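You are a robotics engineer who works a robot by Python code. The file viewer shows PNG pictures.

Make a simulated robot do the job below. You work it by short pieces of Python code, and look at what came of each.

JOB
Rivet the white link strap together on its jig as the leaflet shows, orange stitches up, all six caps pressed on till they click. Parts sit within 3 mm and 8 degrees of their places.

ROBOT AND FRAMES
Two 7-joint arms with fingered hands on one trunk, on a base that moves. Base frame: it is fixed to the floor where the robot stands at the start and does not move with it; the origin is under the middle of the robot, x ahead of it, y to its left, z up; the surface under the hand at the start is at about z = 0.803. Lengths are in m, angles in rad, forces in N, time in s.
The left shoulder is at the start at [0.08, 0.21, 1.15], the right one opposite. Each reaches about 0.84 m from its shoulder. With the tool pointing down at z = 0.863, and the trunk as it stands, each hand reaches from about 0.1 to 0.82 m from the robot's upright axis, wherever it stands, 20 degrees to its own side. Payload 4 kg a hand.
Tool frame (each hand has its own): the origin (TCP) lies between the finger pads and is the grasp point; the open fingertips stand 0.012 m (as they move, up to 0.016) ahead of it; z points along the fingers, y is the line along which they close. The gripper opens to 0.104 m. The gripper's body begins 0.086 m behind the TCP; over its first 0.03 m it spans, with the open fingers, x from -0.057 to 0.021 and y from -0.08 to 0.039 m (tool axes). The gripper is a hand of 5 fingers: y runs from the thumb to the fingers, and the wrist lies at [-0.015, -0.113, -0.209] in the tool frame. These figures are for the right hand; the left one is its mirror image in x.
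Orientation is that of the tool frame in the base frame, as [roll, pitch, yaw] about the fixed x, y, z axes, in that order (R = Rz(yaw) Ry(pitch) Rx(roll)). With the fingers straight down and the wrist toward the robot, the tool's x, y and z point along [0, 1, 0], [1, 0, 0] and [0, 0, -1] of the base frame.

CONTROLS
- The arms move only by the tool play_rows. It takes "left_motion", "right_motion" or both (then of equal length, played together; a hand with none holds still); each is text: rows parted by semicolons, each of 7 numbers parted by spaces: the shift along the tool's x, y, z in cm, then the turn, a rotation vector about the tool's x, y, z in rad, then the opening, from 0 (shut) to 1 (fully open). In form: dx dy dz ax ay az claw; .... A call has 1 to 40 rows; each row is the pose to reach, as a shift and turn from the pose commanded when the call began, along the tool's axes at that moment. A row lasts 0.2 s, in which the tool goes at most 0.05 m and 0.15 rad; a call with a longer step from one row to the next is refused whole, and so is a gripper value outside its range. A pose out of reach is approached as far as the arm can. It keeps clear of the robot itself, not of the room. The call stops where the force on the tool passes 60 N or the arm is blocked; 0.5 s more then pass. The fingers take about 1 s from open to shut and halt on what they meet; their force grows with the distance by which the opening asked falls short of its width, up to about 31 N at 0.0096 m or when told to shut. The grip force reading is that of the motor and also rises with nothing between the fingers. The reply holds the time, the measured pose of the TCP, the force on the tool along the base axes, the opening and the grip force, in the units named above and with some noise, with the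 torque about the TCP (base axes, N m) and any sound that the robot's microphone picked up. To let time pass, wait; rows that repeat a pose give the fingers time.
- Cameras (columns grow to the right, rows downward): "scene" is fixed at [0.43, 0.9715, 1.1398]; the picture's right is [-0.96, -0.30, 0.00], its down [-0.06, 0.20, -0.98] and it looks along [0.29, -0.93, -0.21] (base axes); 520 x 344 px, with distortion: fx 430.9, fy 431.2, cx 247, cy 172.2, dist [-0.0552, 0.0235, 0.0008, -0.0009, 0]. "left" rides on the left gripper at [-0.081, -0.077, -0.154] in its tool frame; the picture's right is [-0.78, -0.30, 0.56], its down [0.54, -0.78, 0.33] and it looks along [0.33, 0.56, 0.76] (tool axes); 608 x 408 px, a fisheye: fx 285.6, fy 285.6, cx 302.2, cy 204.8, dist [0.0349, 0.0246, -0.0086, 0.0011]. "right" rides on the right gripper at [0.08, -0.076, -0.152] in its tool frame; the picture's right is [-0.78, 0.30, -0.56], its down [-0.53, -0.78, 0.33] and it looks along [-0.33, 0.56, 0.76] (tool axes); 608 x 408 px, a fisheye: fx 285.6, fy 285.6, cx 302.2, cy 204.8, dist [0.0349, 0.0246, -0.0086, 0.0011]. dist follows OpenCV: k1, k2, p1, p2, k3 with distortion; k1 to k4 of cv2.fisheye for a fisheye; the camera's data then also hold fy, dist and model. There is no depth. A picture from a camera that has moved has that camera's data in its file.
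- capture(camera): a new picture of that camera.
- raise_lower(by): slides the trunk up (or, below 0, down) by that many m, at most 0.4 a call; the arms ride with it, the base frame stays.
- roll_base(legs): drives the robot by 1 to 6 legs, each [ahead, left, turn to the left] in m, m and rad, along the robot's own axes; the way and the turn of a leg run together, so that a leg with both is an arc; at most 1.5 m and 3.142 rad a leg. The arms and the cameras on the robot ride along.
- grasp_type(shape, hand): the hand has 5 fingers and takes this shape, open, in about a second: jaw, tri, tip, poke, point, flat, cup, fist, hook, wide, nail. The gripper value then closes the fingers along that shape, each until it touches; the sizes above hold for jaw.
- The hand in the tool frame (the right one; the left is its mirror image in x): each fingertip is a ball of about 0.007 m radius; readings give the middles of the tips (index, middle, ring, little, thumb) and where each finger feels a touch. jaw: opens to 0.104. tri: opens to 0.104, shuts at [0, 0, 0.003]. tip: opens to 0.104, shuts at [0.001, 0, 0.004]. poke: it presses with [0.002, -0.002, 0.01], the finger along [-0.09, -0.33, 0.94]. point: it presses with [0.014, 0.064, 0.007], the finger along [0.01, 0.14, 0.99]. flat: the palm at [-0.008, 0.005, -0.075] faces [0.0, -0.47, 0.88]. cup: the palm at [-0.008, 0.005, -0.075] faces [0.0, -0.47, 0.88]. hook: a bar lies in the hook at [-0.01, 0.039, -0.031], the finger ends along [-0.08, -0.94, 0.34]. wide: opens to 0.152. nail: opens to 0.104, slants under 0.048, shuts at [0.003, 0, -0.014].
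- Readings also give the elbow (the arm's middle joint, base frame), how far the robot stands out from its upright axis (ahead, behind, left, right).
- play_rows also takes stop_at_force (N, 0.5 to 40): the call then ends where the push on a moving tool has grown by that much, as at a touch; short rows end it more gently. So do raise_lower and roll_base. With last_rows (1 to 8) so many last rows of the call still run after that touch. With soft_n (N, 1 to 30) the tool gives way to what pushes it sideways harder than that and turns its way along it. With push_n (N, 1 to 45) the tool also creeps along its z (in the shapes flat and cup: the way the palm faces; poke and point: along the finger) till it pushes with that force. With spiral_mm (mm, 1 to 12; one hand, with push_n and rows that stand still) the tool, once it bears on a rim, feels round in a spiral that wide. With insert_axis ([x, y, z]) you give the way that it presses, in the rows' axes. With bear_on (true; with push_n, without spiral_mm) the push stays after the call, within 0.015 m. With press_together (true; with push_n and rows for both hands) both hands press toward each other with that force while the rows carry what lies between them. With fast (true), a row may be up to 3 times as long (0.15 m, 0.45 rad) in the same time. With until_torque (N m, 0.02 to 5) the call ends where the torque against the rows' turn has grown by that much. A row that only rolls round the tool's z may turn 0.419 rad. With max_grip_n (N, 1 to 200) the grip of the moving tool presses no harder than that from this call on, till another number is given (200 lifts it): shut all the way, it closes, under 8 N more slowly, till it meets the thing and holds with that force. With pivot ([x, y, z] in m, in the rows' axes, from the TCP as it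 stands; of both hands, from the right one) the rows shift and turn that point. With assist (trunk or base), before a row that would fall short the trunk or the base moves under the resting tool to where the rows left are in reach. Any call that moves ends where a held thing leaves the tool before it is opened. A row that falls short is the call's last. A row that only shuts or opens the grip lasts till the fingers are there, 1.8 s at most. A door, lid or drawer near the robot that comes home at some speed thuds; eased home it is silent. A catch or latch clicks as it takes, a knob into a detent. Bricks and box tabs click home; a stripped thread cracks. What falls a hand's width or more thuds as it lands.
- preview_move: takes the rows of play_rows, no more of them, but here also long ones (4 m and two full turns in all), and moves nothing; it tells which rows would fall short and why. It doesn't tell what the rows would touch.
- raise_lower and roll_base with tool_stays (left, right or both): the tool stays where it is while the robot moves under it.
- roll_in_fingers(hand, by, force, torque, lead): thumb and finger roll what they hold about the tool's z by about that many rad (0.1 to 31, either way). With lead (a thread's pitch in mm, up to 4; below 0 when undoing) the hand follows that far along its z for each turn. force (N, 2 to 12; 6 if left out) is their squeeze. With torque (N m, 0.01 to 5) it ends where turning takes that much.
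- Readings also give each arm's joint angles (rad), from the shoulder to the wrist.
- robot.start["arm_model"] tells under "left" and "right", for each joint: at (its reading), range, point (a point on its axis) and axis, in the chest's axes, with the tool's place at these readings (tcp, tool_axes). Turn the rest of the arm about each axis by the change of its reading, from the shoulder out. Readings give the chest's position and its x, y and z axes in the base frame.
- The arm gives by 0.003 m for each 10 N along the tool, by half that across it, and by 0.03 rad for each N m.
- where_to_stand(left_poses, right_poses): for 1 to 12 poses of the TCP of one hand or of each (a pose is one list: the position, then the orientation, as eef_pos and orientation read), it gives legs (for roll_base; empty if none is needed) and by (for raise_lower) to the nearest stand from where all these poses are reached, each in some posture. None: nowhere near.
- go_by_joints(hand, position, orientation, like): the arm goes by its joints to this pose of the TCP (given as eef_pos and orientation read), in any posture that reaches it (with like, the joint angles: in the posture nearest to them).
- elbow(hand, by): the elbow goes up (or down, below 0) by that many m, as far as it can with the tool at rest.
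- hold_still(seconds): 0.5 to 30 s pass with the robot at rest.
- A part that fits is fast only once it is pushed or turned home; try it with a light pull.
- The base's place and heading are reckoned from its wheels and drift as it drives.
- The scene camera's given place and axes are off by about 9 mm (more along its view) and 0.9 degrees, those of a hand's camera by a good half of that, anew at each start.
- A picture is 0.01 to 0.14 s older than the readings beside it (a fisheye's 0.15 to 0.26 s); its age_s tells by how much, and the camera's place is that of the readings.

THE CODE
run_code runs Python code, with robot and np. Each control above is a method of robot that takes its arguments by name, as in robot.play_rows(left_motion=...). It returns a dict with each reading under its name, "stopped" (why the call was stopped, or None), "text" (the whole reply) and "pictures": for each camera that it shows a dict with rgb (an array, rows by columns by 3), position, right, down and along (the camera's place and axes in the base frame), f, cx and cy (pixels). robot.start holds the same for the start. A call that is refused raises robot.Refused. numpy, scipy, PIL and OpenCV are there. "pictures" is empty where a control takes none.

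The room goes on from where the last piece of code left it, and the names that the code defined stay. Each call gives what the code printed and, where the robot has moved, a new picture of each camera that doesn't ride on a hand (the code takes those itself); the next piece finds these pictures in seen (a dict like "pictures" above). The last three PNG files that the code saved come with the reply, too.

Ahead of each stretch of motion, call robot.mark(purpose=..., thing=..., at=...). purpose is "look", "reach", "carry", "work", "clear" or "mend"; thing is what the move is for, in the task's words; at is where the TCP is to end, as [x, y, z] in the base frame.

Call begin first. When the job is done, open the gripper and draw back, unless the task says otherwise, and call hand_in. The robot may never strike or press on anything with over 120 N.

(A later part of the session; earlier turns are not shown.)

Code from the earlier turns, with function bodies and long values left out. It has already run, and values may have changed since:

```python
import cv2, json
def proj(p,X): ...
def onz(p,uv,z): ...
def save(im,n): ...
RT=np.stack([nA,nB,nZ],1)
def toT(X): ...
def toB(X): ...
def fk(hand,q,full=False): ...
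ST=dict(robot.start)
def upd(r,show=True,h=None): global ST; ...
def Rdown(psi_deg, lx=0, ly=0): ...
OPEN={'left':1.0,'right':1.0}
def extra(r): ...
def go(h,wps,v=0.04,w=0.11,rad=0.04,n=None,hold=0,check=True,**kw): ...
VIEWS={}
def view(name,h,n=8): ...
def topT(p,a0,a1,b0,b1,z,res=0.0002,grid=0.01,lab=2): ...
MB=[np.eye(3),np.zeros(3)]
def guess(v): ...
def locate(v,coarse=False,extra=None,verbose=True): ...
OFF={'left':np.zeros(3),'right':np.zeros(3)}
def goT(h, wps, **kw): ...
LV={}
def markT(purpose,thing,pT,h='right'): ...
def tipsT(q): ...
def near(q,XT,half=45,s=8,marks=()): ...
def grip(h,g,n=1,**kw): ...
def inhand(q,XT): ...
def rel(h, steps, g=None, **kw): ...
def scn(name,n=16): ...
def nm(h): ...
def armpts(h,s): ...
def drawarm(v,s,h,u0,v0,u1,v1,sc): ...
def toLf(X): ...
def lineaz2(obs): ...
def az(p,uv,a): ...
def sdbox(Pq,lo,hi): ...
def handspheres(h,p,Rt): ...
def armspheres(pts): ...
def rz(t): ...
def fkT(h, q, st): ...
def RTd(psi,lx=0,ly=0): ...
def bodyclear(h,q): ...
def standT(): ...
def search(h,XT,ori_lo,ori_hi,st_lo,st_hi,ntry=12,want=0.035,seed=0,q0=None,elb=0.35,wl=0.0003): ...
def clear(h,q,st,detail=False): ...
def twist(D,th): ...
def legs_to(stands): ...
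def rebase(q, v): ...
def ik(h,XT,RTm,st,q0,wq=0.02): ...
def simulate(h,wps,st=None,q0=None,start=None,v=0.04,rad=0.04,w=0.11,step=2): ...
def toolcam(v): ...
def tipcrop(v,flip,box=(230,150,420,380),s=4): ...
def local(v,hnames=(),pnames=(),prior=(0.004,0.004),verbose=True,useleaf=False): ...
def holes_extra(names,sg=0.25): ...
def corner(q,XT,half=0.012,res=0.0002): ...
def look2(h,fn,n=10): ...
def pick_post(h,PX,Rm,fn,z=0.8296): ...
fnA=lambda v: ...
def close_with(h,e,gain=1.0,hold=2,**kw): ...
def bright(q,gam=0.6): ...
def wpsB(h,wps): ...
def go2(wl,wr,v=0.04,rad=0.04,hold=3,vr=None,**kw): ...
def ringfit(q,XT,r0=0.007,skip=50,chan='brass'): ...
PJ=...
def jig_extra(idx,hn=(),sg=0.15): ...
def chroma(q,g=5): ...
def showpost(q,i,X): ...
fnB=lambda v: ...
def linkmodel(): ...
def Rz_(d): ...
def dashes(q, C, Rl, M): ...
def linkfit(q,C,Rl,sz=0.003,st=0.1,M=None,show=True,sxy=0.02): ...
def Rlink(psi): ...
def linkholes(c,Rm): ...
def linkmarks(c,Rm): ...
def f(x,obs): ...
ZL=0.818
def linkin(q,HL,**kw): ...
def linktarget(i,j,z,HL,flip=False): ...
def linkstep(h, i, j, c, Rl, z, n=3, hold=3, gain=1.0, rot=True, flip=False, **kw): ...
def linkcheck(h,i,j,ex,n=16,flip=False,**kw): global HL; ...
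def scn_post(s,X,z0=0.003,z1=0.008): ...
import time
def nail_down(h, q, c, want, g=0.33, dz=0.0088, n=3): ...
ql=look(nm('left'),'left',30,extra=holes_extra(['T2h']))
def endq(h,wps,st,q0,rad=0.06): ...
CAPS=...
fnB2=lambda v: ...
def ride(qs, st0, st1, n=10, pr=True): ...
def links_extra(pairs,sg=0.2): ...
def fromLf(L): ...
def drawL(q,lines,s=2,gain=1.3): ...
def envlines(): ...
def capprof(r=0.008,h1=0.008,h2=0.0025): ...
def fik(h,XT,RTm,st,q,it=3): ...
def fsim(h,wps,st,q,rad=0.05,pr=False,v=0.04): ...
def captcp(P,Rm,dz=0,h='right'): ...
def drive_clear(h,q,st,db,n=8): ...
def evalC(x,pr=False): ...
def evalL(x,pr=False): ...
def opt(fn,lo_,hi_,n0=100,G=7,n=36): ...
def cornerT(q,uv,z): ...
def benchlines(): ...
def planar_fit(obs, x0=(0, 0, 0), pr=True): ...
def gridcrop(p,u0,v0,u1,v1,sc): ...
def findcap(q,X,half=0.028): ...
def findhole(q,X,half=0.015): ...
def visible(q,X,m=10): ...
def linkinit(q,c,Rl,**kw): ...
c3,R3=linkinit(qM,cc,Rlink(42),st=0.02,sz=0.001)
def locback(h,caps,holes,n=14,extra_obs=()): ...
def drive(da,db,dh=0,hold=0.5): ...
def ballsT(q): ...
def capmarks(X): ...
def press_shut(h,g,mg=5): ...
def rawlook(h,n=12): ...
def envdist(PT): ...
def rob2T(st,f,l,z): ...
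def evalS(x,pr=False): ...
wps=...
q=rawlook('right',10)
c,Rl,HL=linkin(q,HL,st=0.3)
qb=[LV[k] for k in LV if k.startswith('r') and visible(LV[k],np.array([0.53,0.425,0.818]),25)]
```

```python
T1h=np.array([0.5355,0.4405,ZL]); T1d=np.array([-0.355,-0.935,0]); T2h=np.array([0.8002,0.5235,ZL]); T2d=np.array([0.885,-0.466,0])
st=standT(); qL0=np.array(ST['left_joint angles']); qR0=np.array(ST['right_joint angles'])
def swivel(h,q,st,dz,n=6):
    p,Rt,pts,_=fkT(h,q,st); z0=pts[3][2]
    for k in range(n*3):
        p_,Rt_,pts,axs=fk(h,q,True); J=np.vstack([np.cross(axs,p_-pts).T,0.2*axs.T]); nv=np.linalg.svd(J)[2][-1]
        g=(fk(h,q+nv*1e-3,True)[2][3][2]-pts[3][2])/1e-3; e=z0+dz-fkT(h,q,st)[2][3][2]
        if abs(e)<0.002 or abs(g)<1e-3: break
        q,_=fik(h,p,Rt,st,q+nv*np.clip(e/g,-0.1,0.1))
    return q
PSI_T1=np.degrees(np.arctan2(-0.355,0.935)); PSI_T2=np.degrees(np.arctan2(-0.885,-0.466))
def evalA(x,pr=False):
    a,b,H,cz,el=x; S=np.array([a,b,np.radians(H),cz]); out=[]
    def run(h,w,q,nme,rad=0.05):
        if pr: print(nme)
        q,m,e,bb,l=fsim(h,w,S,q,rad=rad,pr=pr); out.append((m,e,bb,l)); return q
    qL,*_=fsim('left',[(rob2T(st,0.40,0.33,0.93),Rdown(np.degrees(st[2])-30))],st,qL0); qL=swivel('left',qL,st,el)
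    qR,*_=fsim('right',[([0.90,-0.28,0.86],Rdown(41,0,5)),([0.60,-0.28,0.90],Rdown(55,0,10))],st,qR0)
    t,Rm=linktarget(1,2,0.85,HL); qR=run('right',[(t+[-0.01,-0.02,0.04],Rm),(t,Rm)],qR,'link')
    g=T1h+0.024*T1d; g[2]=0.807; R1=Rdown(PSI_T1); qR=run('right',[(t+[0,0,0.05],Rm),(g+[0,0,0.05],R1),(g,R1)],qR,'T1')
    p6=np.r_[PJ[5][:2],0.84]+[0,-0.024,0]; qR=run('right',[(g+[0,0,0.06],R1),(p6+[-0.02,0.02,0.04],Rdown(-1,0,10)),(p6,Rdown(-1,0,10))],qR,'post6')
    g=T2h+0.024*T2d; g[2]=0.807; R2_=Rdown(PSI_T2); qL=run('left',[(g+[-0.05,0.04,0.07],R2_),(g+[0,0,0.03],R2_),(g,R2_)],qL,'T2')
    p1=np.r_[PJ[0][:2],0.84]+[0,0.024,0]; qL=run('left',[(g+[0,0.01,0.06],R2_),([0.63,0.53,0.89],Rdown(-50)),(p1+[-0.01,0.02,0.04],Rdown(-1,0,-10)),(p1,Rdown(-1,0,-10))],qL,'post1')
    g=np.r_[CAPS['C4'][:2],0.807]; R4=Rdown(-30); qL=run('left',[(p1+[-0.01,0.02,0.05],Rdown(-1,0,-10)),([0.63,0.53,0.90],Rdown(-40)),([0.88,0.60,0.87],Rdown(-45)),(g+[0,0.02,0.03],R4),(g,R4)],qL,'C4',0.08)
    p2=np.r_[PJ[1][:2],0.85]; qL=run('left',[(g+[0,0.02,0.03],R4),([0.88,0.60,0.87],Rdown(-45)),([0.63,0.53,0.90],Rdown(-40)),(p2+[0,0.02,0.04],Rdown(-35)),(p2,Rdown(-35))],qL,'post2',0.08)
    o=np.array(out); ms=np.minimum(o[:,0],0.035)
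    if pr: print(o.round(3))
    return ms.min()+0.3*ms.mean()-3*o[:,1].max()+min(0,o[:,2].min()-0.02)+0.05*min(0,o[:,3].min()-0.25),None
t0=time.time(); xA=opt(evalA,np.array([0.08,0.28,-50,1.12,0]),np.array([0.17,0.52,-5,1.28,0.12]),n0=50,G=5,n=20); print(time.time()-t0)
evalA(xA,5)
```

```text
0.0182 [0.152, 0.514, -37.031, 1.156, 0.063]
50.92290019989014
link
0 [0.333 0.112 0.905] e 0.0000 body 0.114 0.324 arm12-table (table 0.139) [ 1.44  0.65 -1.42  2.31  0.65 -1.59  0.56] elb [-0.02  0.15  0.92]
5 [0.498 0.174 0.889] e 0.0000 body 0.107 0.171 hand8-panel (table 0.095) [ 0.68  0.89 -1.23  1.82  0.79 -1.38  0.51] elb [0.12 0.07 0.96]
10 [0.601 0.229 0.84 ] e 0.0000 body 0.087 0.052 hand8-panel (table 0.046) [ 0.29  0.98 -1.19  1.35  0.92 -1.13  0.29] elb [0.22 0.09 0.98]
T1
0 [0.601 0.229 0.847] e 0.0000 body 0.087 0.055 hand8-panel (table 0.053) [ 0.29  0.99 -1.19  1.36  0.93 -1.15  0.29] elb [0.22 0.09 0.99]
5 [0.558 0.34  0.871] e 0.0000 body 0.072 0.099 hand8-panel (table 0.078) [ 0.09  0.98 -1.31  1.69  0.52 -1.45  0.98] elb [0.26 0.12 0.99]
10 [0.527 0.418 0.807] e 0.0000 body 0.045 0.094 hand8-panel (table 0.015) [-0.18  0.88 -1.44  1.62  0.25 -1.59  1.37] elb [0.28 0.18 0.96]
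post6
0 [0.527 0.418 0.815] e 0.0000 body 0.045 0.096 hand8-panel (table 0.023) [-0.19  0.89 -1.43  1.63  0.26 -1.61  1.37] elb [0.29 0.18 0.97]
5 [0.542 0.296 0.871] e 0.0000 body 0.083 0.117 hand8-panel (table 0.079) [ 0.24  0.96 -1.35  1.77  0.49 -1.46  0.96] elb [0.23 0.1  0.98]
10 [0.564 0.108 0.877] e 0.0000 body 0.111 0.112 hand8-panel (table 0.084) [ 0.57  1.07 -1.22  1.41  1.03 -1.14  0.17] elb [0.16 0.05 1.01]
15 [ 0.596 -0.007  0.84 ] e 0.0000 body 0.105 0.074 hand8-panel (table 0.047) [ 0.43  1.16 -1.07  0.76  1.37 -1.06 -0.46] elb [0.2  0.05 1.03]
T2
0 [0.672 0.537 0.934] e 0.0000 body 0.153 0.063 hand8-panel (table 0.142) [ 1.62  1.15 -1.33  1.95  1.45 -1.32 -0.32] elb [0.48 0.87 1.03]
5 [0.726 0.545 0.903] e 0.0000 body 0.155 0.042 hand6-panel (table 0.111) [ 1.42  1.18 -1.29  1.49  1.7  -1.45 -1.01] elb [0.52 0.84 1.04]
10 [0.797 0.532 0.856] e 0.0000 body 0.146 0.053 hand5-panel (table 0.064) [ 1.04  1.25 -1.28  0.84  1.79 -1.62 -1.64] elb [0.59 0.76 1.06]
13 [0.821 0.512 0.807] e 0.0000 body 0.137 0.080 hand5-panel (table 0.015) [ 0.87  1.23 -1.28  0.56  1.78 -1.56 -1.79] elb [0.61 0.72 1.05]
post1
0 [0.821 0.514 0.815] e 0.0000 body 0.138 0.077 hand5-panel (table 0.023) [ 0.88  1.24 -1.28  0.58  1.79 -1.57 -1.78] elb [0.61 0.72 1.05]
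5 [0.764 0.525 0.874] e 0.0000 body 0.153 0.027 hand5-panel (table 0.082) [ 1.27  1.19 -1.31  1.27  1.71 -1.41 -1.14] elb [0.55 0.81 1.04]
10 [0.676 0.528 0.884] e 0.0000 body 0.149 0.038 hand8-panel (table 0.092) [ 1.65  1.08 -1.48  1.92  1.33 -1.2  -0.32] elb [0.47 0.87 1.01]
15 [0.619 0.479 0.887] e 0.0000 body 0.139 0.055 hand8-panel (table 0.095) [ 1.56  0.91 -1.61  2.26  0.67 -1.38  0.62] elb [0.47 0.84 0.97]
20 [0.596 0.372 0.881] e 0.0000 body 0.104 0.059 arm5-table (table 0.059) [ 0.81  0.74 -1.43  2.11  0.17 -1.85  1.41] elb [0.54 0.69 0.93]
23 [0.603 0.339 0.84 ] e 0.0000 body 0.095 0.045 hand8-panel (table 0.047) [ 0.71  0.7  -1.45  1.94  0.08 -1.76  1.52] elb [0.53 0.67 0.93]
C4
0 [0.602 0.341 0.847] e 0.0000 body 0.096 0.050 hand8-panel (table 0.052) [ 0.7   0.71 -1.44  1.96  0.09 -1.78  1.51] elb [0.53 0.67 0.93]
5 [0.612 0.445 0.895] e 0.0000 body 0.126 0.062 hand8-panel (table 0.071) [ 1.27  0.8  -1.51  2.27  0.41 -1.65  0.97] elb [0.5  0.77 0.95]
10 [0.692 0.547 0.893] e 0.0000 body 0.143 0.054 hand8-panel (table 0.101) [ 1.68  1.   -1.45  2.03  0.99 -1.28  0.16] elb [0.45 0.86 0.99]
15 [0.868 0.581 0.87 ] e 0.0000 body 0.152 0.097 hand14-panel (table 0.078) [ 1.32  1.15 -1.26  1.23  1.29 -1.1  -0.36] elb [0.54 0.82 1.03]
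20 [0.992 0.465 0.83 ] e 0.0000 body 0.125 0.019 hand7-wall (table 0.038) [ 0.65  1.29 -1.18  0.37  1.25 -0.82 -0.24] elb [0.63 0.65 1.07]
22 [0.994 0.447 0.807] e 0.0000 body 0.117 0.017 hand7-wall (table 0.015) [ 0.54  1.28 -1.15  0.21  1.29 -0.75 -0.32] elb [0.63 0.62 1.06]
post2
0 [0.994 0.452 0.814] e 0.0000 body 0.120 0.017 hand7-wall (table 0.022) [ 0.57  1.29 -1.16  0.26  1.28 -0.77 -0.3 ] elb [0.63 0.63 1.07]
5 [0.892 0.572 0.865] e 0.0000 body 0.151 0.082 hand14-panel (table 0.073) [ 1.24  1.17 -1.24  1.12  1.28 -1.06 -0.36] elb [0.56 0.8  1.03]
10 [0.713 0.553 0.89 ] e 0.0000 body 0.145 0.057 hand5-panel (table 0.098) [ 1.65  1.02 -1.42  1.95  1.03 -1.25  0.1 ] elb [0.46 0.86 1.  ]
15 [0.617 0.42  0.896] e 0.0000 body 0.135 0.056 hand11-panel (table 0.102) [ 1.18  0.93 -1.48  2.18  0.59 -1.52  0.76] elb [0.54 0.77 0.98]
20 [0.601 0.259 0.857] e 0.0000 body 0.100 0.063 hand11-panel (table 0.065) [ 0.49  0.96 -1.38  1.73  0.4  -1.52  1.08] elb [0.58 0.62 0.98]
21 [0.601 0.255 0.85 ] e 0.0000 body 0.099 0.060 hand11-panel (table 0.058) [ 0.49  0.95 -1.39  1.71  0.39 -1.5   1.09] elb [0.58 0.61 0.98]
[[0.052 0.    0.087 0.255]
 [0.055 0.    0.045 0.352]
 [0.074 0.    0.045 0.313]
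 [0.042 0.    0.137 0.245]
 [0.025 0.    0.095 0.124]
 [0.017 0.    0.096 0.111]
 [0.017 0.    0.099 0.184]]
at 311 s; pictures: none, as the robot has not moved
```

```python
import inspect
s=scn('s_now',8); save(cv2.resize(s['rgb'],None,fx=2,fy=2,interpolation=cv2.INTER_CUBIC),'a')
v=view(nm('right'),'right',8); save(cv2.resize(v['rgb'],None,fx=1.6,fy=1.6),'b')
vl=view(nm('left'),'left',8); save(cv2.resize(vl['rgb'],None,fx=1.6,fy=1.6),'c')
print(standT(),OFF,MB,OPEN)
print(HL)
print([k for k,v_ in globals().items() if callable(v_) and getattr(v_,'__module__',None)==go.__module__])
```

```text
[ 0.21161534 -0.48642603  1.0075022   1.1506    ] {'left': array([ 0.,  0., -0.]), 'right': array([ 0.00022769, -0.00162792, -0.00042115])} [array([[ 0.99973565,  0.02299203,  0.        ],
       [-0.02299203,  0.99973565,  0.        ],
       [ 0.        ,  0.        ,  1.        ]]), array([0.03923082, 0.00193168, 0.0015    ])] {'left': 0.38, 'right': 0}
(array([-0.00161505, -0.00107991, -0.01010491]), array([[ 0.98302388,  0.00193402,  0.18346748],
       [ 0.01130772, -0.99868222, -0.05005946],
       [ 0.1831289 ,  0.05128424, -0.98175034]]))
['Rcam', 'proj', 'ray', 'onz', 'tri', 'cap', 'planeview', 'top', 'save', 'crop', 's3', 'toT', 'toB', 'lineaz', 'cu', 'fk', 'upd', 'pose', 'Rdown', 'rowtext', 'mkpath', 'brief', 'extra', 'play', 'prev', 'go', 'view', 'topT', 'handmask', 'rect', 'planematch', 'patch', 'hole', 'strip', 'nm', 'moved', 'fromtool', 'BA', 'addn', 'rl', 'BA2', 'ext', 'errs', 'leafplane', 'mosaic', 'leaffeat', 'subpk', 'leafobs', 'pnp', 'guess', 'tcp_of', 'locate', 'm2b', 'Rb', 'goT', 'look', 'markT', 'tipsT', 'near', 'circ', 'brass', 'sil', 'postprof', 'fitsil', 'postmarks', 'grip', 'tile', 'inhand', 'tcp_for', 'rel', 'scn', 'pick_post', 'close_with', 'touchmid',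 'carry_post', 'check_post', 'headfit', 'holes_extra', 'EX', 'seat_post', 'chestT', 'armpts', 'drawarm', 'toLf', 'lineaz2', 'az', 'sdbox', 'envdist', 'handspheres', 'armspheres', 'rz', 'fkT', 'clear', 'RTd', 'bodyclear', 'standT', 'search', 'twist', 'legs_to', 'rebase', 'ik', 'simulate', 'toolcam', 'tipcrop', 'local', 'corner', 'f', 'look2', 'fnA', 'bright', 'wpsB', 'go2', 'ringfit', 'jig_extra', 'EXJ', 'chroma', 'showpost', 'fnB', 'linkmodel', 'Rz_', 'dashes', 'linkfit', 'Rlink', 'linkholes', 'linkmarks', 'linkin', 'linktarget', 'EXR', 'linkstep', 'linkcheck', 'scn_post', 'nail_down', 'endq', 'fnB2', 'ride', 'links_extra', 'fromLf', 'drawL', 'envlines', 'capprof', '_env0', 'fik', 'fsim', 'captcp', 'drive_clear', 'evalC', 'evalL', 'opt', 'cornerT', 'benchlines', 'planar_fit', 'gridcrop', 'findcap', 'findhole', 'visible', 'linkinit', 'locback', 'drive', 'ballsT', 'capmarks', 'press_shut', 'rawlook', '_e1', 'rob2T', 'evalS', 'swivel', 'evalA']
at 311 s; pictures: a.png, b.png, c.png
```

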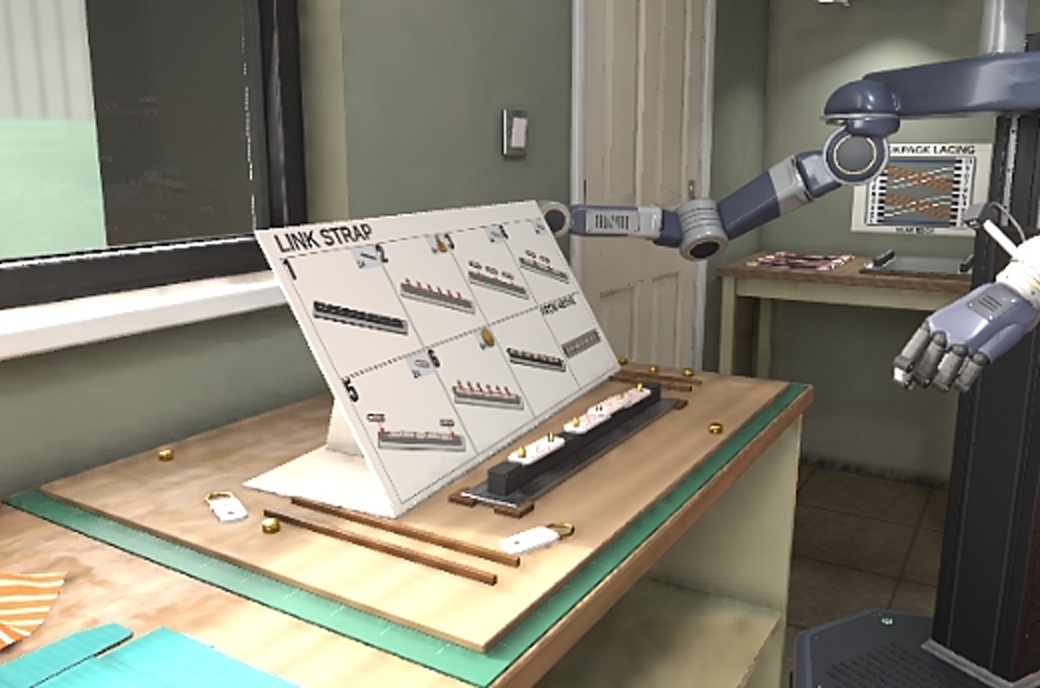

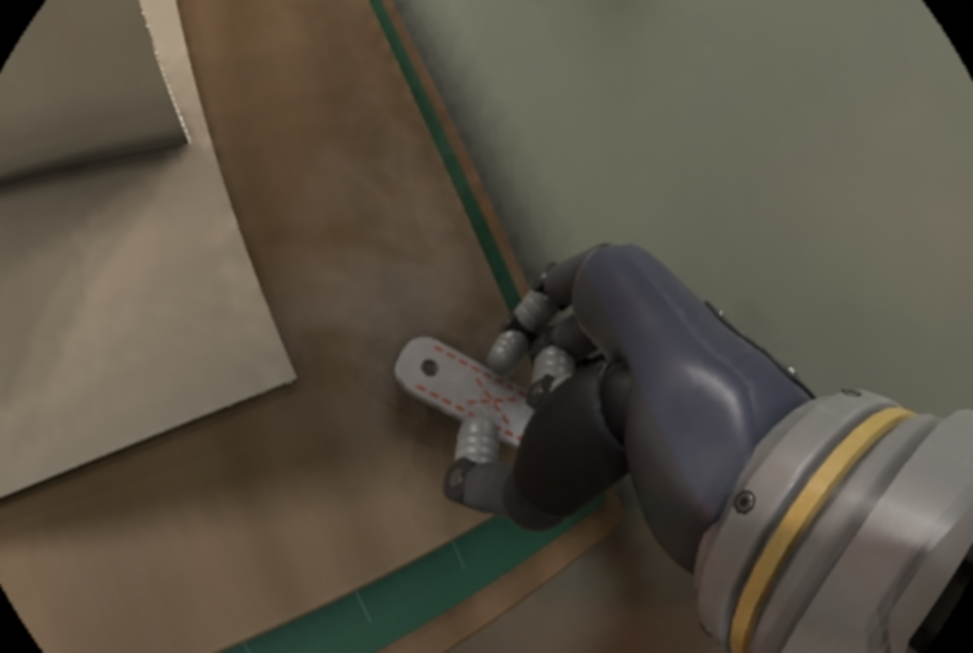

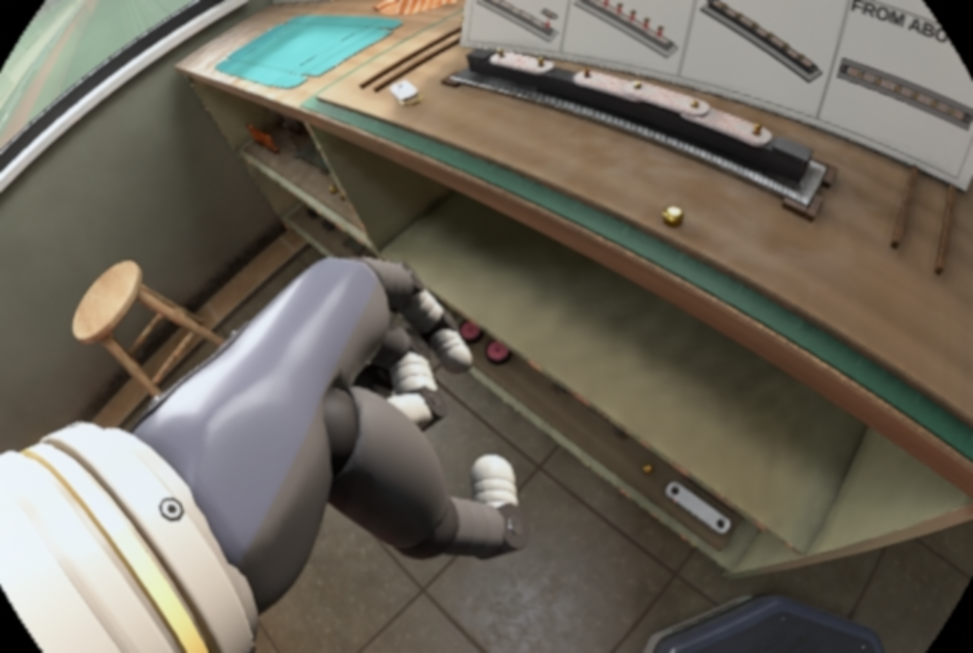

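```python
st=standT(); qR0=np.array(ST['right_joint angles']); qL0=np.array(ST['left_joint angles'])
ql=guess(vl)
for nme,u,z in [('stool seat',(108/1.6,303/1.6),0.6),('stool seat',(108/1.6,303/1.6),0.45)]:
    print(nme,z,toT(onz(ql,np.array(u),z)).round(2))
wR=[([0.90,-0.28,0.86],Rdown(41,0,5),None),([0.60,-0.28,0.90],Rdown(55,0,10),None)]
qR,*o=fsim('right',wR,st,qR0,pr=2); print(o)
wL=[(rob2T(st,0.40,0.33,0.93),Rdown(np.degrees(st[2])-30),None)]
qL,*o=fsim('left',wL,st,qL0,pr=3); print(o)
qL2=swivel('left',qL,st,0.06)
SA=np.array([0.165,0.514,np.radians(-37),st[3]])
ride({'left':qL2,'right':qR},st,SA,n=14)
```

```text
stool seat 0.6 [-0.04  0.96  0.6 ]
stool seat 0.45 [-0.13  1.29  0.45]
0 [ 0.962 -0.214  0.838] e 0.0000 body 0.135 0.024 hand14-panel (table 0.046) [ 0.95  1.12 -1.05  0.88  0.9  -0.99  0.09] elb [ 0.7  -0.53  1.01]
2 [ 0.921 -0.256  0.852] e 0.0000 body 0.139 0.055 hand14-panel (table 0.060) [ 1.15  1.03 -1.08  1.21  0.85 -1.12  0.17] elb [ 0.68 -0.59  0.99]
4 [ 0.857 -0.28   0.866] e 0.0000 body 0.137 0.100 hand3-panel (table 0.074) [ 1.32  0.93 -1.13  1.53  0.82 -1.25  0.24] elb [ 0.65 -0.62  0.96]
6 [ 0.781 -0.28   0.876] e 0.0000 body 0.131 0.067 hand5-panel (table 0.083) [ 1.41  0.84 -1.2   1.8   0.79 -1.35  0.32] elb [ 0.63 -0.63  0.94]
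8 [ 0.706 -0.28   0.886] e 0.0000 body 0.123 0.069 hand8-panel (table 0.093) [ 1.47  0.75 -1.28  2.04  0.75 -1.45  0.4 ] elb [ 0.6  -0.64  0.93]
10 [ 0.63  -0.28   0.896] e 0.0000 body 0.116 0.116 hand8-panel (table 0.103) [ 1.49  0.67 -1.38  2.25  0.68 -1.55  0.5 ] elb [ 0.59 -0.64  0.91]
12 [ 0.6  -0.28  0.9 ] e 0.0000 body 0.113 0.140 hand8-panel (table 0.107) [ 1.48  0.65 -1.43  2.33  0.65 -1.59  0.55] elb [ 0.58 -0.63  0.91]
[np.float64(0.0241209749488367), np.float64(2.5159281487034787e-08), np.float64(0.11321167923153196), np.float64(0.24047537007852782)]
0 [0.26  0.018 0.893] e 0.0000 body 0.107 0.369 arm12-table (table 0.195) [ 1.37  0.62 -1.2   2.    0.9  -1.39  0.37] elb [-0.06 -0.21  0.9 ]
3 [0.214 0.022 0.908] e 0.0000 body 0.122 0.411 arm12-table (table 0.234) [ 1.44  0.75 -1.16  1.99  1.08 -1.46  0.09] elb [-0.09 -0.19  0.93]
6 [0.16  0.027 0.925] e 0.0000 body 0.134 0.426 arm0-table (table 0.280) [ 1.51  0.89 -1.12  1.97  1.24 -1.54 -0.25] elb [-0.12 -0.19  0.95]
8 [0.146 0.028 0.93 ] e 0.0000 body 0.137 0.426 arm0-table (table 0.292) [ 1.53  0.92 -1.11  1.96  1.28 -1.57 -0.34] elb [-0.13 -0.19  0.96]
[np.float64(0.36889266451837327), np.float64(2.887338081796016e-10), np.float64(0.10732907290261066), np.float64(0.3406537318890255)]
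[ 0.212 -0.486] 58 base 0.033 | l [0.15 0.03 0.93] 0.426 arm0-table (table 0.292) | r [ 0.6  -0.28  0.9 ] 0.140 hand8-panel (table 0.107)
[ 0.153 -0.431] 51 base 0.053 | l [0.15 0.09 0.93] 0.453 arm0-table (table 0.289) | r [ 0.56 -0.27  0.9 ] 0.164 hand8-panel (table 0.107)
[ 0.102 -0.37 ] 44 base 0.082 | l [0.16 0.15 0.93] 0.463 arm12-table (table 0.280) | r [ 0.53 -0.26  0.9 ] 0.188 hand8-panel (table 0.107)
[ 0.058 -0.302] 37 base 0.118 | l [0.17 0.2  0.93] 0.451 arm12-table (table 0.266) | r [ 0.49 -0.24  0.9 ] 0.212 hand8-panel (table 0.107)
[ 0.022 -0.23 ] 31 base 0.154 | l [0.2  0.26 0.93] 0.433 arm12-table (table 0.247) | r [ 0.46 -0.22  0.9 ] 0.213 arm9-table (table 0.107)
[-0.005 -0.155] 24 base 0.181 | l [0.23 0.31 0.93] 0.410 arm12-table (table 0.224) | r [ 0.43 -0.2   0.9 ] 0.222 arm9-table (table 0.107)
[-0.023 -0.076] 17 base 0.199 | l [0.26 0.36 0.93] 0.384 arm12-table (table 0.199) | r [ 0.41 -0.17  0.9 ] 0.242 arm9-table (table 0.107)
[-0.031  0.004] 10 base 0.207 | l [0.3  0.4  0.93] 0.351 hand8-panel (table 0.174) | r [ 0.38 -0.14  0.9 ] 0.269 arm9-table (table 0.111)
[-0.03   0.084] 4 base 0.206 | l [0.35 0.44 0.93] 0.309 hand10-panel (table 0.153) | r [ 0.36 -0.11  0.9 ] 0.293 arm10-table (table 0.117)
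[-0.02   0.164] -3 base 0.196 | l [0.4  0.47 0.93] 0.266 hand10-panel (table 0.140) | r [ 0.35 -0.08  0.9 ] 0.308 arm12-table (table 0.123)
[0.    0.241] -10 base 0.176 | l [0.45 0.5  0.93] 0.223 hand10-panel (table 0.139) | r [ 0.34 -0.04  0.9 ] 0.317 arm12-table (table 0.128)
[0.029 0.316] -17 base 0.147 | l [0.51 0.52 0.93] 0.180 hand10-panel (table 0.138) | r [ 0.33 -0.    0.9 ] 0.322 arm12-table (table 0.132)
[0.066 0.387] -23 base 0.110 | l [0.56 0.53 0.93] 0.138 hand8-panel (table 0.138) | r [0.33 0.04 0.9 ] 0.324 arm12-table (table 0.135)
[0.112 0.454] -30 base 0.064 | l [0.62 0.54 0.93] 0.095 hand8-panel (table 0.138) | r [0.33 0.07 0.9 ] 0.322 arm12-table (table 0.134)
[0.165 0.514] -37 base 0.011 | l [0.68 0.54 0.93] 0.054 hand8-panel (table 0.138) | r [0.34 0.11 0.9 ] 0.316 arm12-table (table 0.132)
at 311 s; pictures: none, as the robot has not moved
```

```python
print(list(VIEWS.keys()))
X=np.array([-0.1,1.2,0.5])
ims=[];names=[]
for k,v_ in VIEWS.items():
    if v_.get('hand')!='left': continue
    q_=LV.get(k,v_)
    d=toB(X)-q_['position']
    if d@q_['along']/np.linalg.norm(d)>0.3:
        u=proj(q_,toB(X)); 
        if 10<u[0]<598 and 10<u[1]<398: print(k,k in LV,u.round(),toT(q_['position']).round(2),v_['odo']); names.append(k)
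```

```text
['l0', 'r0', 's0', 'r0b', 'r1', 'r2', 'l2', 's2', 'r3', 's3', 'l3', 'r4', 's4', 'r5', 's5', 'r6', 's6', 'r7', 's7', 'r8', 's8', 'r9', 's9', 'r10', 's10', 'l10', 'r11', 'r12', 's12', 'r13', 's13', 'r14', 'r15', 's15', 'r16', 'r17', 's17', 'r18', 'r19', 's19', 'r20', 'r21', 's21', 'r23', 'r24', 'r25', 's22', 'r26', 'r27', 'r28', 's23', 'r29', 'r30', 'r31', 'r32', 'r33', 's24', 'r34', 'r35', 'r36', 'r37', 's25', 's26', 's27', 'l27', 'l40', 'r40', 'l41', 'r41', 'l42', 'l43', 's43', 'l38', 'l39', 'l46b', 's47', 'l101', 'l102', 'l103', 's48', 'l104', 's49', 'l105', 's50', 'l106', 's51', 'l107', 'l108', 's52', 'l109', 'l110', 's111', 'l112', 's113', 'l114', 's115', 'l116', 'l117', 's118', 'r119', 'r120', 'r121', 'r122', 'r123', 'r124', 'r125', 'r126', 'r127', 's128', 's129', 'r130', 's131', 'r132', 's133', 's134', 'r135', 'r136', 'l137', 'r138', 'r139', 'r140', 'r141', 's142', 'r143', 's144', 'r145', 'l146', 'l147', 'l148', 'l149', 'l150', 'l151', 'l152', 'l153', 'l154', 'r155', 'l156', 's157', 'l158', 's159', 'l160', 's161', 's162', 's163', 'r164', 'r165', 'l166', 's167', 'r168', 'r169', 'r170', 'r171', 'r172', 'r173', 'r174', 'r175', 'r176', 'r177', 'r178', 'r179', 'r180', 'r181', 'r182', 'r183', 'r184', 'l185', 's186', 'r187', 'r188', 'r189', 'r190', 'r191', 'r192', 'r193', 'r194', 'r195', 'r196', 'r197', 'r198', 'r199', 's200', 'r201', 'r202', 's203', 'l204', 'r205', 'r206', 's207', 'r208', 's209', 'r210', 'r211', 'r212', 's_now', 'r213', 'l214']
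l204 False [ 73. 173.] [ 0.19 -0.06  1.06] [0.0576, -0.5267, 0.782]
l214 False [ 73. 173.] [ 0.2  -0.06  1.06] [0.0576, -0.5267, 0.782]
at 311 s; pictures: none, as the robot has not moved
```

```python
save(gridcrop(vl,30,120,190,280,5),'a')
for u in [(46,212),(88,165),(67,189),(60,170),(72,205)]:
    print(u,[toT(onz(ql,np.array(u,float),z)).round(2).tolist() for z in (0.45,0.6)])
for u in [(140,215),(100,247),(150,165),(180,150),(65,265)]:
    print(u,toT(onz(ql,np.array(u,float),0)).round(2).tolist())
```

```text
(46, 212) [[-0.29, 1.29, 0.45], [-0.16, 0.97, 0.6]]
(88, 165) [[0.02, 1.32, 0.45], [0.07, 0.99, 0.6]]
(67, 189) [[-0.13, 1.3, 0.45], [-0.04, 0.97, 0.6]]
(60, 170) [[-0.14, 1.53, 0.45], [-0.05, 1.15, 0.6]]
(72, 205) [[-0.13, 1.14, 0.45], [-0.04, 0.85, 0.6]]
(140, 215) [0.01, 1.32, 0.0]
(100, 247) [-0.31, 1.38, 0.0]
(150, 165) [0.25, 1.64, 0.0]
(180, 150) [0.46, 1.53, 0.0]
(65, 265) [-0.61, 1.53, 0.0]
at 311 s; pictures: a.png
```

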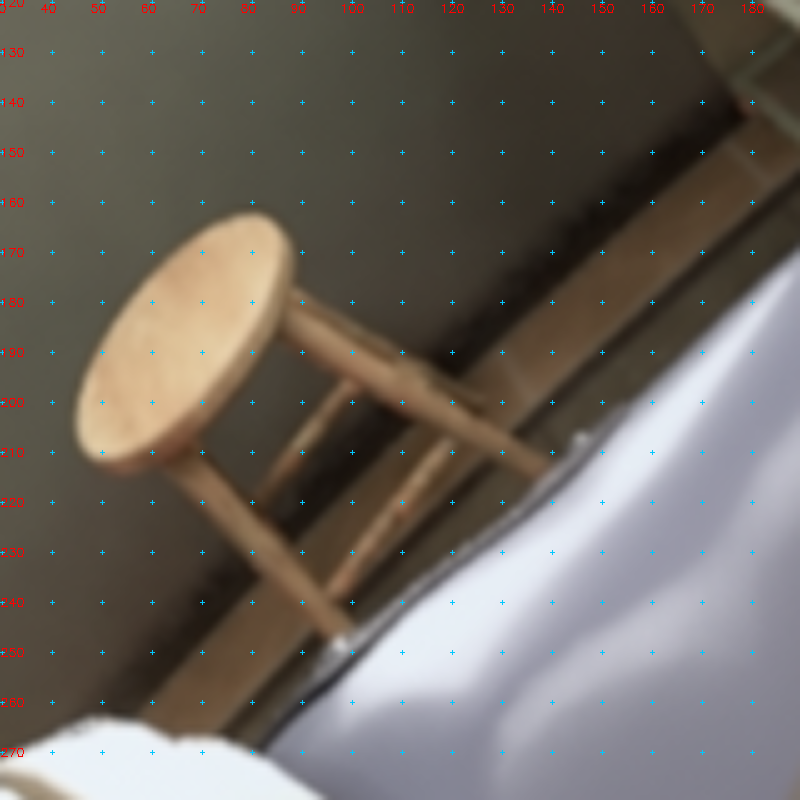

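```python
for a_,H_,el in [(0.16,-37,0.0),(0.16,-37,0.06),(0.17,-37,0.0),(0.17,-37,0.06),(0.17,-30,0.0),(0.17,-45,0.0),(0.17,-45,0.06)]:
    print(a_,H_,el,round(evalA([a_,0.514,H_,1.1506,el])[0],4))
evalA([0.165,0.514,-37,1.1506,0.0],pr=100)
```

```text
0.16 -37 0.0 0.0141
0.16 -37 0.06 0.0163
0.17 -37 0.0 0.0074
0.17 -37 0.06 0.0148
0.17 -30 0.0 0.0162
0.17 -45 0.0 -0.238
0.17 -45 0.06 -0.4491
link
0 [0.346 0.113 0.899] e 0.0000 body 0.114 0.311 arm12-table (table 0.128) [ 1.44  0.65 -1.42  2.31  0.65 -1.59  0.56] elb [-0.01  0.15  0.91]
10 [0.601 0.229 0.84 ] e 0.0000 body 0.089 0.052 hand8-panel (table 0.046) [ 0.33  0.96 -1.2   1.42  0.91 -1.16  0.3 ] elb [0.22 0.09 0.97]
T1
0 [0.601 0.229 0.847] e 0.0000 body 0.090 0.055 hand8-panel (table 0.053) [ 0.33  0.98 -1.19  1.43  0.92 -1.18  0.31] elb [0.22 0.09 0.98]
10 [0.527 0.418 0.807] e 0.0000 body 0.047 0.094 hand8-panel (table 0.015) [-0.17  0.87 -1.45  1.67  0.24 -1.63  1.39] elb [0.29 0.18 0.96]
post6
0 [0.527 0.418 0.815] e 0.0000 body 0.047 0.096 hand8-panel (table 0.023) [-0.17  0.89 -1.44  1.69  0.25 -1.65  1.38] elb [0.3  0.18 0.96]
15 [ 0.596 -0.007  0.84 ] e 0.0000 body 0.108 0.074 hand8-panel (table 0.047) [ 0.48  1.15 -1.09  0.84  1.36 -1.08 -0.43] elb [0.2  0.05 1.02]
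T2
0 [0.685 0.537 0.929] e 0.0000 body 0.137 0.053 hand8-panel (table 0.087) [ 1.52  0.92 -1.1   1.95  1.29 -1.57 -0.37] elb [0.49 0.83 0.96]
13 [0.821 0.512 0.807] e 0.0000 body 0.134 0.080 hand5-panel (table 0.015) [ 0.91  1.15 -1.11  0.68  1.6  -1.61 -1.72] elb [0.61 0.72 1.02]
post1
0 [0.821 0.514 0.815] e 0.0000 body 0.135 0.077 hand5-panel (table 0.023) [ 0.91  1.16 -1.1   0.7   1.6  -1.63 -1.7 ] elb [0.61 0.72 1.02]
23 [0.603 0.339 0.84 ] e 0.0000 body 0.077 0.014 arm5-table (table 0.014) [ 0.62  0.52 -1.28  1.97 -0.09 -1.8   1.36] elb [0.5  0.65 0.89]
C4
0 [0.602 0.341 0.847] e 0.0000 body 0.077 0.015 arm5-table (table 0.015) [ 0.61  0.53 -1.27  1.99 -0.08 -1.83  1.36] elb [0.5  0.65 0.89]
22 [0.994 0.447 0.807] e 0.0000 body 0.118 0.017 hand7-wall (table 0.015) [ 0.61  1.21 -0.94  0.42  0.98 -0.83 -0.2 ] elb [0.63 0.64 1.03]
post2
0 [0.994 0.452 0.814] e 0.0000 body 0.120 0.017 hand7-wall (table 0.022) [ 0.63  1.21 -0.95  0.45  0.98 -0.85 -0.19] elb [0.63 0.65 1.03]
21 [0.601 0.255 0.85 ] e 0.0000 body 0.083 0.060 hand11-panel (table 0.058) [ 0.41  0.8  -1.21  1.74  0.25 -1.6   0.96] elb [0.56 0.6  0.94]
[[0.052 0.    0.089 0.254]
 [0.055 0.    0.047 0.311]
 [0.074 0.    0.047 0.272]
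 [0.042 0.    0.134 0.265]
 [0.014 0.    0.077 0.091]
 [0.014 0.    0.077 0.045]
 [0.017 0.    0.083 0.264]]
at 311 s; pictures: none, as the robot has not moved
```

```python
for el in (0.0,0.08):
    x=opt(lambda x:evalA([x[0],x[1],x[2],1.1506,el]),np.array([0.10,0.40,-42.]),np.array([0.175,0.60,-18.]),n0=25,G=3,n=14)
    evalA([x[0],x[1],x[2],1.1506,el],pr=100)
```

```text
0.017 [0.149, 0.5, -35.416]
link
0 [0.341 0.103 0.899] e 0.0000 body 0.114 0.314 arm12-table (table 0.130) [ 1.44  0.65 -1.42  2.31  0.65 -1.59  0.56] elb [-0.01  0.13  0.91]
10 [0.601 0.229 0.84 ] e 0.0000 body 0.087 0.052 hand8-panel (table 0.046) [ 0.3   0.97 -1.19  1.4   0.89 -1.15  0.34] elb [0.22 0.08 0.98]
T1
0 [0.601 0.229 0.847] e 0.0000 body 0.088 0.055 hand8-panel (table 0.053) [ 0.3   0.98 -1.19  1.4   0.9  -1.17  0.35] elb [0.23 0.08 0.98]
10 [0.527 0.418 0.807] e 0.0000 body 0.043 0.094 hand8-panel (table 0.015) [-0.21  0.9  -1.42  1.61  0.26 -1.62  1.41] elb [0.3  0.17 0.96]
post6
0 [0.527 0.418 0.815] e 0.0000 body 0.043 0.096 hand8-panel (table 0.023) [-0.22  0.91 -1.41  1.62  0.27 -1.64  1.4 ] elb [0.3  0.17 0.96]
15 [ 0.596 -0.007  0.84 ] e 0.0000 body 0.108 0.074 hand8-panel (table 0.047) [ 0.49  1.14 -1.09  0.86  1.33 -1.07 -0.38] elb [0.2  0.04 1.02]
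T2
0 [0.669 0.537 0.929] e 0.0000 body 0.137 0.063 hand8-panel (table 0.087) [ 1.52  0.92 -1.1   1.95  1.29 -1.56 -0.37] elb [0.47 0.82 0.96]
13 [0.821 0.512 0.807] e 0.0000 body 0.132 0.080 hand5-panel (table 0.015) [ 0.82  1.2  -1.09  0.52  1.61 -1.63 -1.81] elb [0.6  0.7  1.03]
post1
0 [0.821 0.514 0.815] e 0.0000 body 0.133 0.077 hand5-panel (table 0.023) [ 0.83  1.21 -1.09  0.54  1.61 -1.64 -1.8 ] elb [0.6  0.7  1.04]
23 [0.603 0.339 0.84 ] e 0.0000 body 0.081 0.018 arm5-table (table 0.018) [ 0.67  0.55 -1.3   1.96 -0.04 -1.76  1.34] elb [0.49 0.65 0.89]
C4
0 [0.602 0.341 0.847] e 0.0000 body 0.082 0.019 arm5-table (table 0.019) [ 0.66  0.56 -1.29  1.98 -0.03 -1.79  1.33] elb [0.49 0.65 0.89]
22 [0.994 0.447 0.807] e 0.0000 body 0.113 0.017 hand7-wall (table 0.015) [ 0.49  1.29 -0.91  0.16  1.11 -0.78 -0.39] elb [0.62 0.61 1.06]
post2
0 [0.994 0.452 0.814] e 0.0000 body 0.115 0.017 hand7-wall (table 0.022) [ 0.52  1.29 -0.92  0.21  1.1  -0.8  -0.36] elb [0.62 0.61 1.06]
21 [0.601 0.255 0.85 ] e 0.0000 body 0.088 0.060 hand11-panel (table 0.058) [ 0.45  0.82 -1.24  1.74  0.29 -1.56  0.93] elb [0.55 0.61 0.94]
[[0.052 0.    0.087 0.254]
 [0.055 0.    0.043 0.318]
 [0.074 0.    0.043 0.279]
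 [0.042 0.    0.132 0.254]
 [0.018 0.    0.081 0.138]
 [0.017 0.    0.082 0.092]
 [0.017 0.    0.088 0.171]]
0.0174 [0.175, 0.458, -30.139]
link
0 [0.402 0.082 0.899] e 0.0000 body 0.114 0.272 hand8-panel (table 0.109) [ 1.45  0.65 -1.42  2.31  0.65 -1.59  0.56] elb [0.05 0.08 0.91]
9 [0.601 0.229 0.84 ] e 0.0000 body 0.092 0.052 hand8-panel (table 0.046) [ 0.45  0.87 -1.26  1.63  0.76 -1.24  0.5 ] elb [0.25 0.04 0.95]
T1
0 [0.601 0.229 0.847] e 0.0000 body 0.092 0.055 hand8-panel (table 0.053) [ 0.45  0.89 -1.25  1.64  0.77 -1.26  0.5 ] elb [0.25 0.04 0.96]
10 [0.527 0.418 0.807] e 0.0000 body 0.037 0.094 hand8-panel (table 0.015) [-0.26  0.84 -1.42  1.67  0.19 -1.76  1.52] elb [0.35 0.16 0.95]
post6
0 [0.527 0.418 0.815] e 0.0000 body 0.037 0.096 hand8-panel (table 0.023) [-0.27  0.86 -1.41  1.68  0.21 -1.78  1.51] elb [0.35 0.16 0.95]
15 [ 0.596 -0.007  0.84 ] e 0.0000 body 0.121 0.074 hand8-panel (table 0.047) [ 0.77  1.03 -1.19  1.24  1.22 -1.1  -0.18] elb [ 0.19 -0.01  0.99]
T2
0 [0.688 0.543 0.929] e 0.0000 body 0.156 0.055 hand8-panel (table 0.137) [ 1.64  1.21 -1.37  1.95  1.49 -1.26 -0.31] elb [0.45 0.86 1.04]
14 [0.821 0.512 0.807] e 0.0000 body 0.137 0.080 hand5-panel (table 0.015) [ 0.86  1.24 -1.34  0.64  1.82 -1.58 -1.8 ] elb [0.61 0.71 1.05]
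post1
0 [0.821 0.514 0.815] e 0.0000 body 0.137 0.077 hand5-panel (table 0.023) [ 0.87  1.25 -1.34  0.66  1.83 -1.59 -1.79] elb [0.61 0.71 1.05]
23 [0.603 0.339 0.84 ] e 0.0000 body 0.098 0.045 hand8-panel (table 0.045) [ 0.75  0.69 -1.56  2.06  0.08 -1.77  1.51] elb [0.53 0.66 0.92]
C4
0 [0.602 0.341 0.847] e 0.0000 body 0.098 0.046 arm5-table (table 0.046) [ 0.75  0.7  -1.55  2.08  0.1  -1.8   1.5 ] elb [0.53 0.66 0.92]
22 [0.994 0.447 0.807] e 0.0000 body 0.120 0.017 hand7-wall (table 0.015) [ 0.58  1.26 -1.25  0.42  1.31 -0.78 -0.25] elb [0.63 0.64 1.05]
post2
0 [0.994 0.452 0.814] e 0.0000 body 0.122 0.017 hand7-wall (table 0.022) [ 0.6   1.27 -1.26  0.45  1.3  -0.8  -0.24] elb [0.63 0.64 1.06]
21 [0.601 0.255 0.85 ] e 0.0000 body 0.101 0.060 hand11-panel (table 0.058) [ 0.49  0.96 -1.47  1.85  0.41 -1.53  1.11] elb [0.59 0.61 0.98]
[[0.052 0.    0.092 0.251]
 [0.055 0.    0.037 0.174]
 [0.074 0.    0.037 0.134]
 [0.045 0.    0.137 0.231]
 [0.025 0.    0.098 0.094]
 [0.017 0.    0.098 0.097]
 [0.017 0.    0.101 0.158]]
at 311 s; pictures: none, as the robot has not moved
```

```python
st=standT()
markT('carry','upper link',[0.60,-0.28,0.90])
wR=[([0.90,-0.28,0.86],Rdown(41,0,5),None),([0.60,-0.28,0.90],Rdown(55,0,10),None)]
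wL=[(rob2T(st,0.40,0.33,0.93),Rdown(np.degrees(st[2])-30),None)]
r=go2(wL,wR,hold=0)
print(ST['right_finger_gap'],ST['right_gripper_force'],ST['left_elbow'],ST['right_joint angles'],ST['left_joint angles'])
st=standT(); SA=np.array([0.162,0.48,np.radians(-33),st[3]])
ride({'left':np.array(ST['left_joint angles']),'right':np.array(ST['right_joint angles'])},st,SA,n=10)
v=view(nm('right'),'right',4); save(cv2.resize(v['rgb'],None,fx=1.6,fy=1.6),'b')
```

```text
> right_touch: [[-0.0016, 0.0122, -0.0072], -, -, -, [-0.0014, -0.0139, -0.0067]]
  > left joints allow a turn about the tool's z of: [2.967, -2.793]
  > right joints allow a turn about the tool's z of: [0.524, -4.014]
left T [0.1061 0.019  0.9283] F [0.8, -0.5, 0.9] gap 0.0397 grip 0.1 q [1.529, 0.918, -1.1, 1.967, 1.281, -1.571, -0.342] t 314.3 chest z 1.1496
right T [ 0.5692 -0.2781  0.8985] F [0.1, -0.4, 0.2] gap 0.0205 grip 4.9 q [1.496, 0.66, -1.435, 2.328, 0.656, -1.576, 0.55] t 314.3 chest z 1.1496
0.0205 4.9 [-0.2045, -0.1649, 0.9588] [1.496, 0.66, -1.435, 2.328, 0.656, -1.576, 0.55] [1.529, 0.918, -1.1, 1.967, 1.281, -1.571, -0.342]
[ 0.211 -0.485] 58 base 0.032 | l [0.14 0.03 0.93] 0.426 arm0-table (table 0.294) | r [ 0.6  -0.28  0.9 ] 0.140 hand8-panel (table 0.108)
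[ 0.137 -0.408] 49 base 0.059 | l [0.15 0.11 0.93] 0.460 arm0-table (table 0.287) | r [ 0.55 -0.27  0.9 ] 0.170 hand8-panel (table 0.108)
[ 0.076 -0.319] 40 base 0.101 | l [0.17 0.19 0.93] 0.454 arm12-table (table 0.269) | r [ 0.51 -0.24  0.9 ] 0.200 hand8-panel (table 0.108)
[ 0.029 -0.222] 31 base 0.147 | l [0.21 0.27 0.93] 0.429 arm12-table (table 0.242) | r [ 0.47 -0.22  0.9 ] 0.209 arm8-table (table 0.108)
[-0.001 -0.119] 21 base 0.177 | l [0.25 0.33 0.93] 0.396 arm12-table (table 0.210) | r [ 0.43 -0.18  0.9 ] 0.221 arm8-table (table 0.108)
[-0.015 -0.013] 12 base 0.191 | l [0.3  0.4  0.93] 0.351 hand8-panel (table 0.175) | r [ 0.41 -0.15  0.9 ] 0.252 arm8-table (table 0.109)
[-0.012  0.095] 3 base 0.188 | l [0.37 0.45 0.93] 0.293 hand10-panel (table 0.148) | r [ 0.38 -0.1   0.9 ] 0.283 arm10-table (table 0.114)
[0.008 0.2  ] -6 base 0.168 | l [0.44 0.49 0.93] 0.234 hand10-panel (table 0.141) | r [ 0.37 -0.06  0.9 ] 0.301 arm12-table (table 0.118)
[0.044 0.301] -15 base 0.132 | l [0.51 0.52 0.93] 0.175 hand8-panel (table 0.140) | r [ 0.36 -0.01  0.9 ] 0.308 arm12-table (table 0.122)
[0.096 0.395] -24 base 0.080 | l [0.59 0.54 0.93] 0.116 hand8-panel (table 0.118) | r [0.36 0.04 0.9 ] 0.309 arm12-table (table 0.123)
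[0.162 0.48 ] -33 base 0.014 | l [0.68 0.54 0.93] 0.060 hand8-panel (table 0.087) | r [0.36 0.09 0.9 ] 0.304 arm12-table (table 0.122)
at 314 s; pictures: scene, b.png
```

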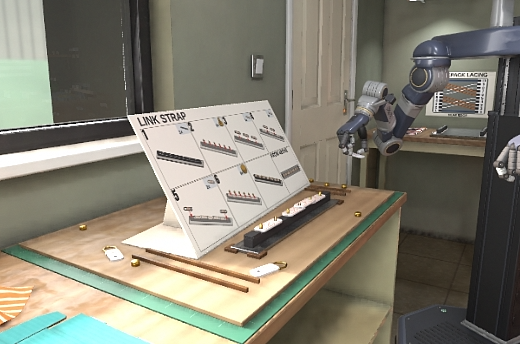

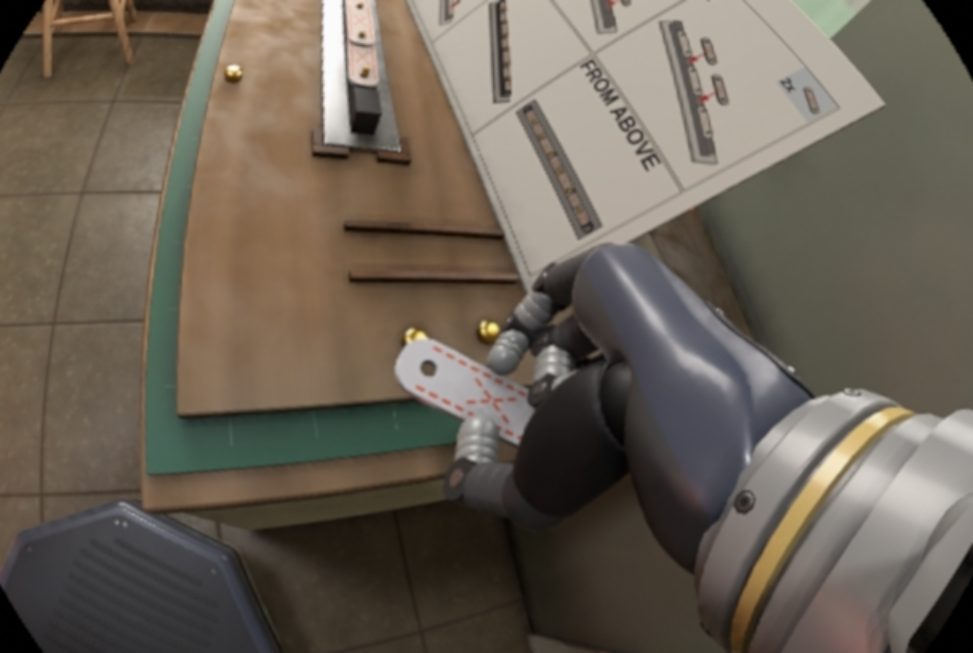

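```python
t,Rm=linktarget(1,2,0.866,HL)
markT('carry','upper link',t)
r=robot.roll_base(legs=legs_to([(0.05,0.31,-16)])); upd(r,False); extra(r); print(r['stopped'])
upd(robot.hold_still(seconds=0.5),False)
print(standT())
v=view(nm('left'),'left',10); save(cv2.resize(v['rgb'],None,fx=1.6,fy=1.6),'b')
v2=view(nm('right'),'right',10); save(cv2.resize(v2['rgb'],None,fx=1.6,fy=1.6),'c')
q=locate(v,coarse=True); q2=locate(v2,coarse=True)
```

```text
> right_touch: [[-0.0006, 0.0128, -0.0081], -, -, -, [-0.0008, -0.0132, -0.008]]
  > cut short: leg 1
None
[ 0.04302451  0.30197058 -0.30158241  1.1514    ]
loc n=45 med 0.07 px; tcp T [0.519  0.5158 0.9283] vs reading mm [-5.6 16.  -1.9] rot mrad [-2.5  0.1 28.3] sd mm 0.34
loc n=22 med 0.09 px; tcp T [ 0.3567 -0.005   0.9002] vs reading mm [11.4 13.6 -0.5] rot mrad [-1.6  2.  26.6] sd mm 0.88
at 320 s; pictures: scene, b.png, c.png
```

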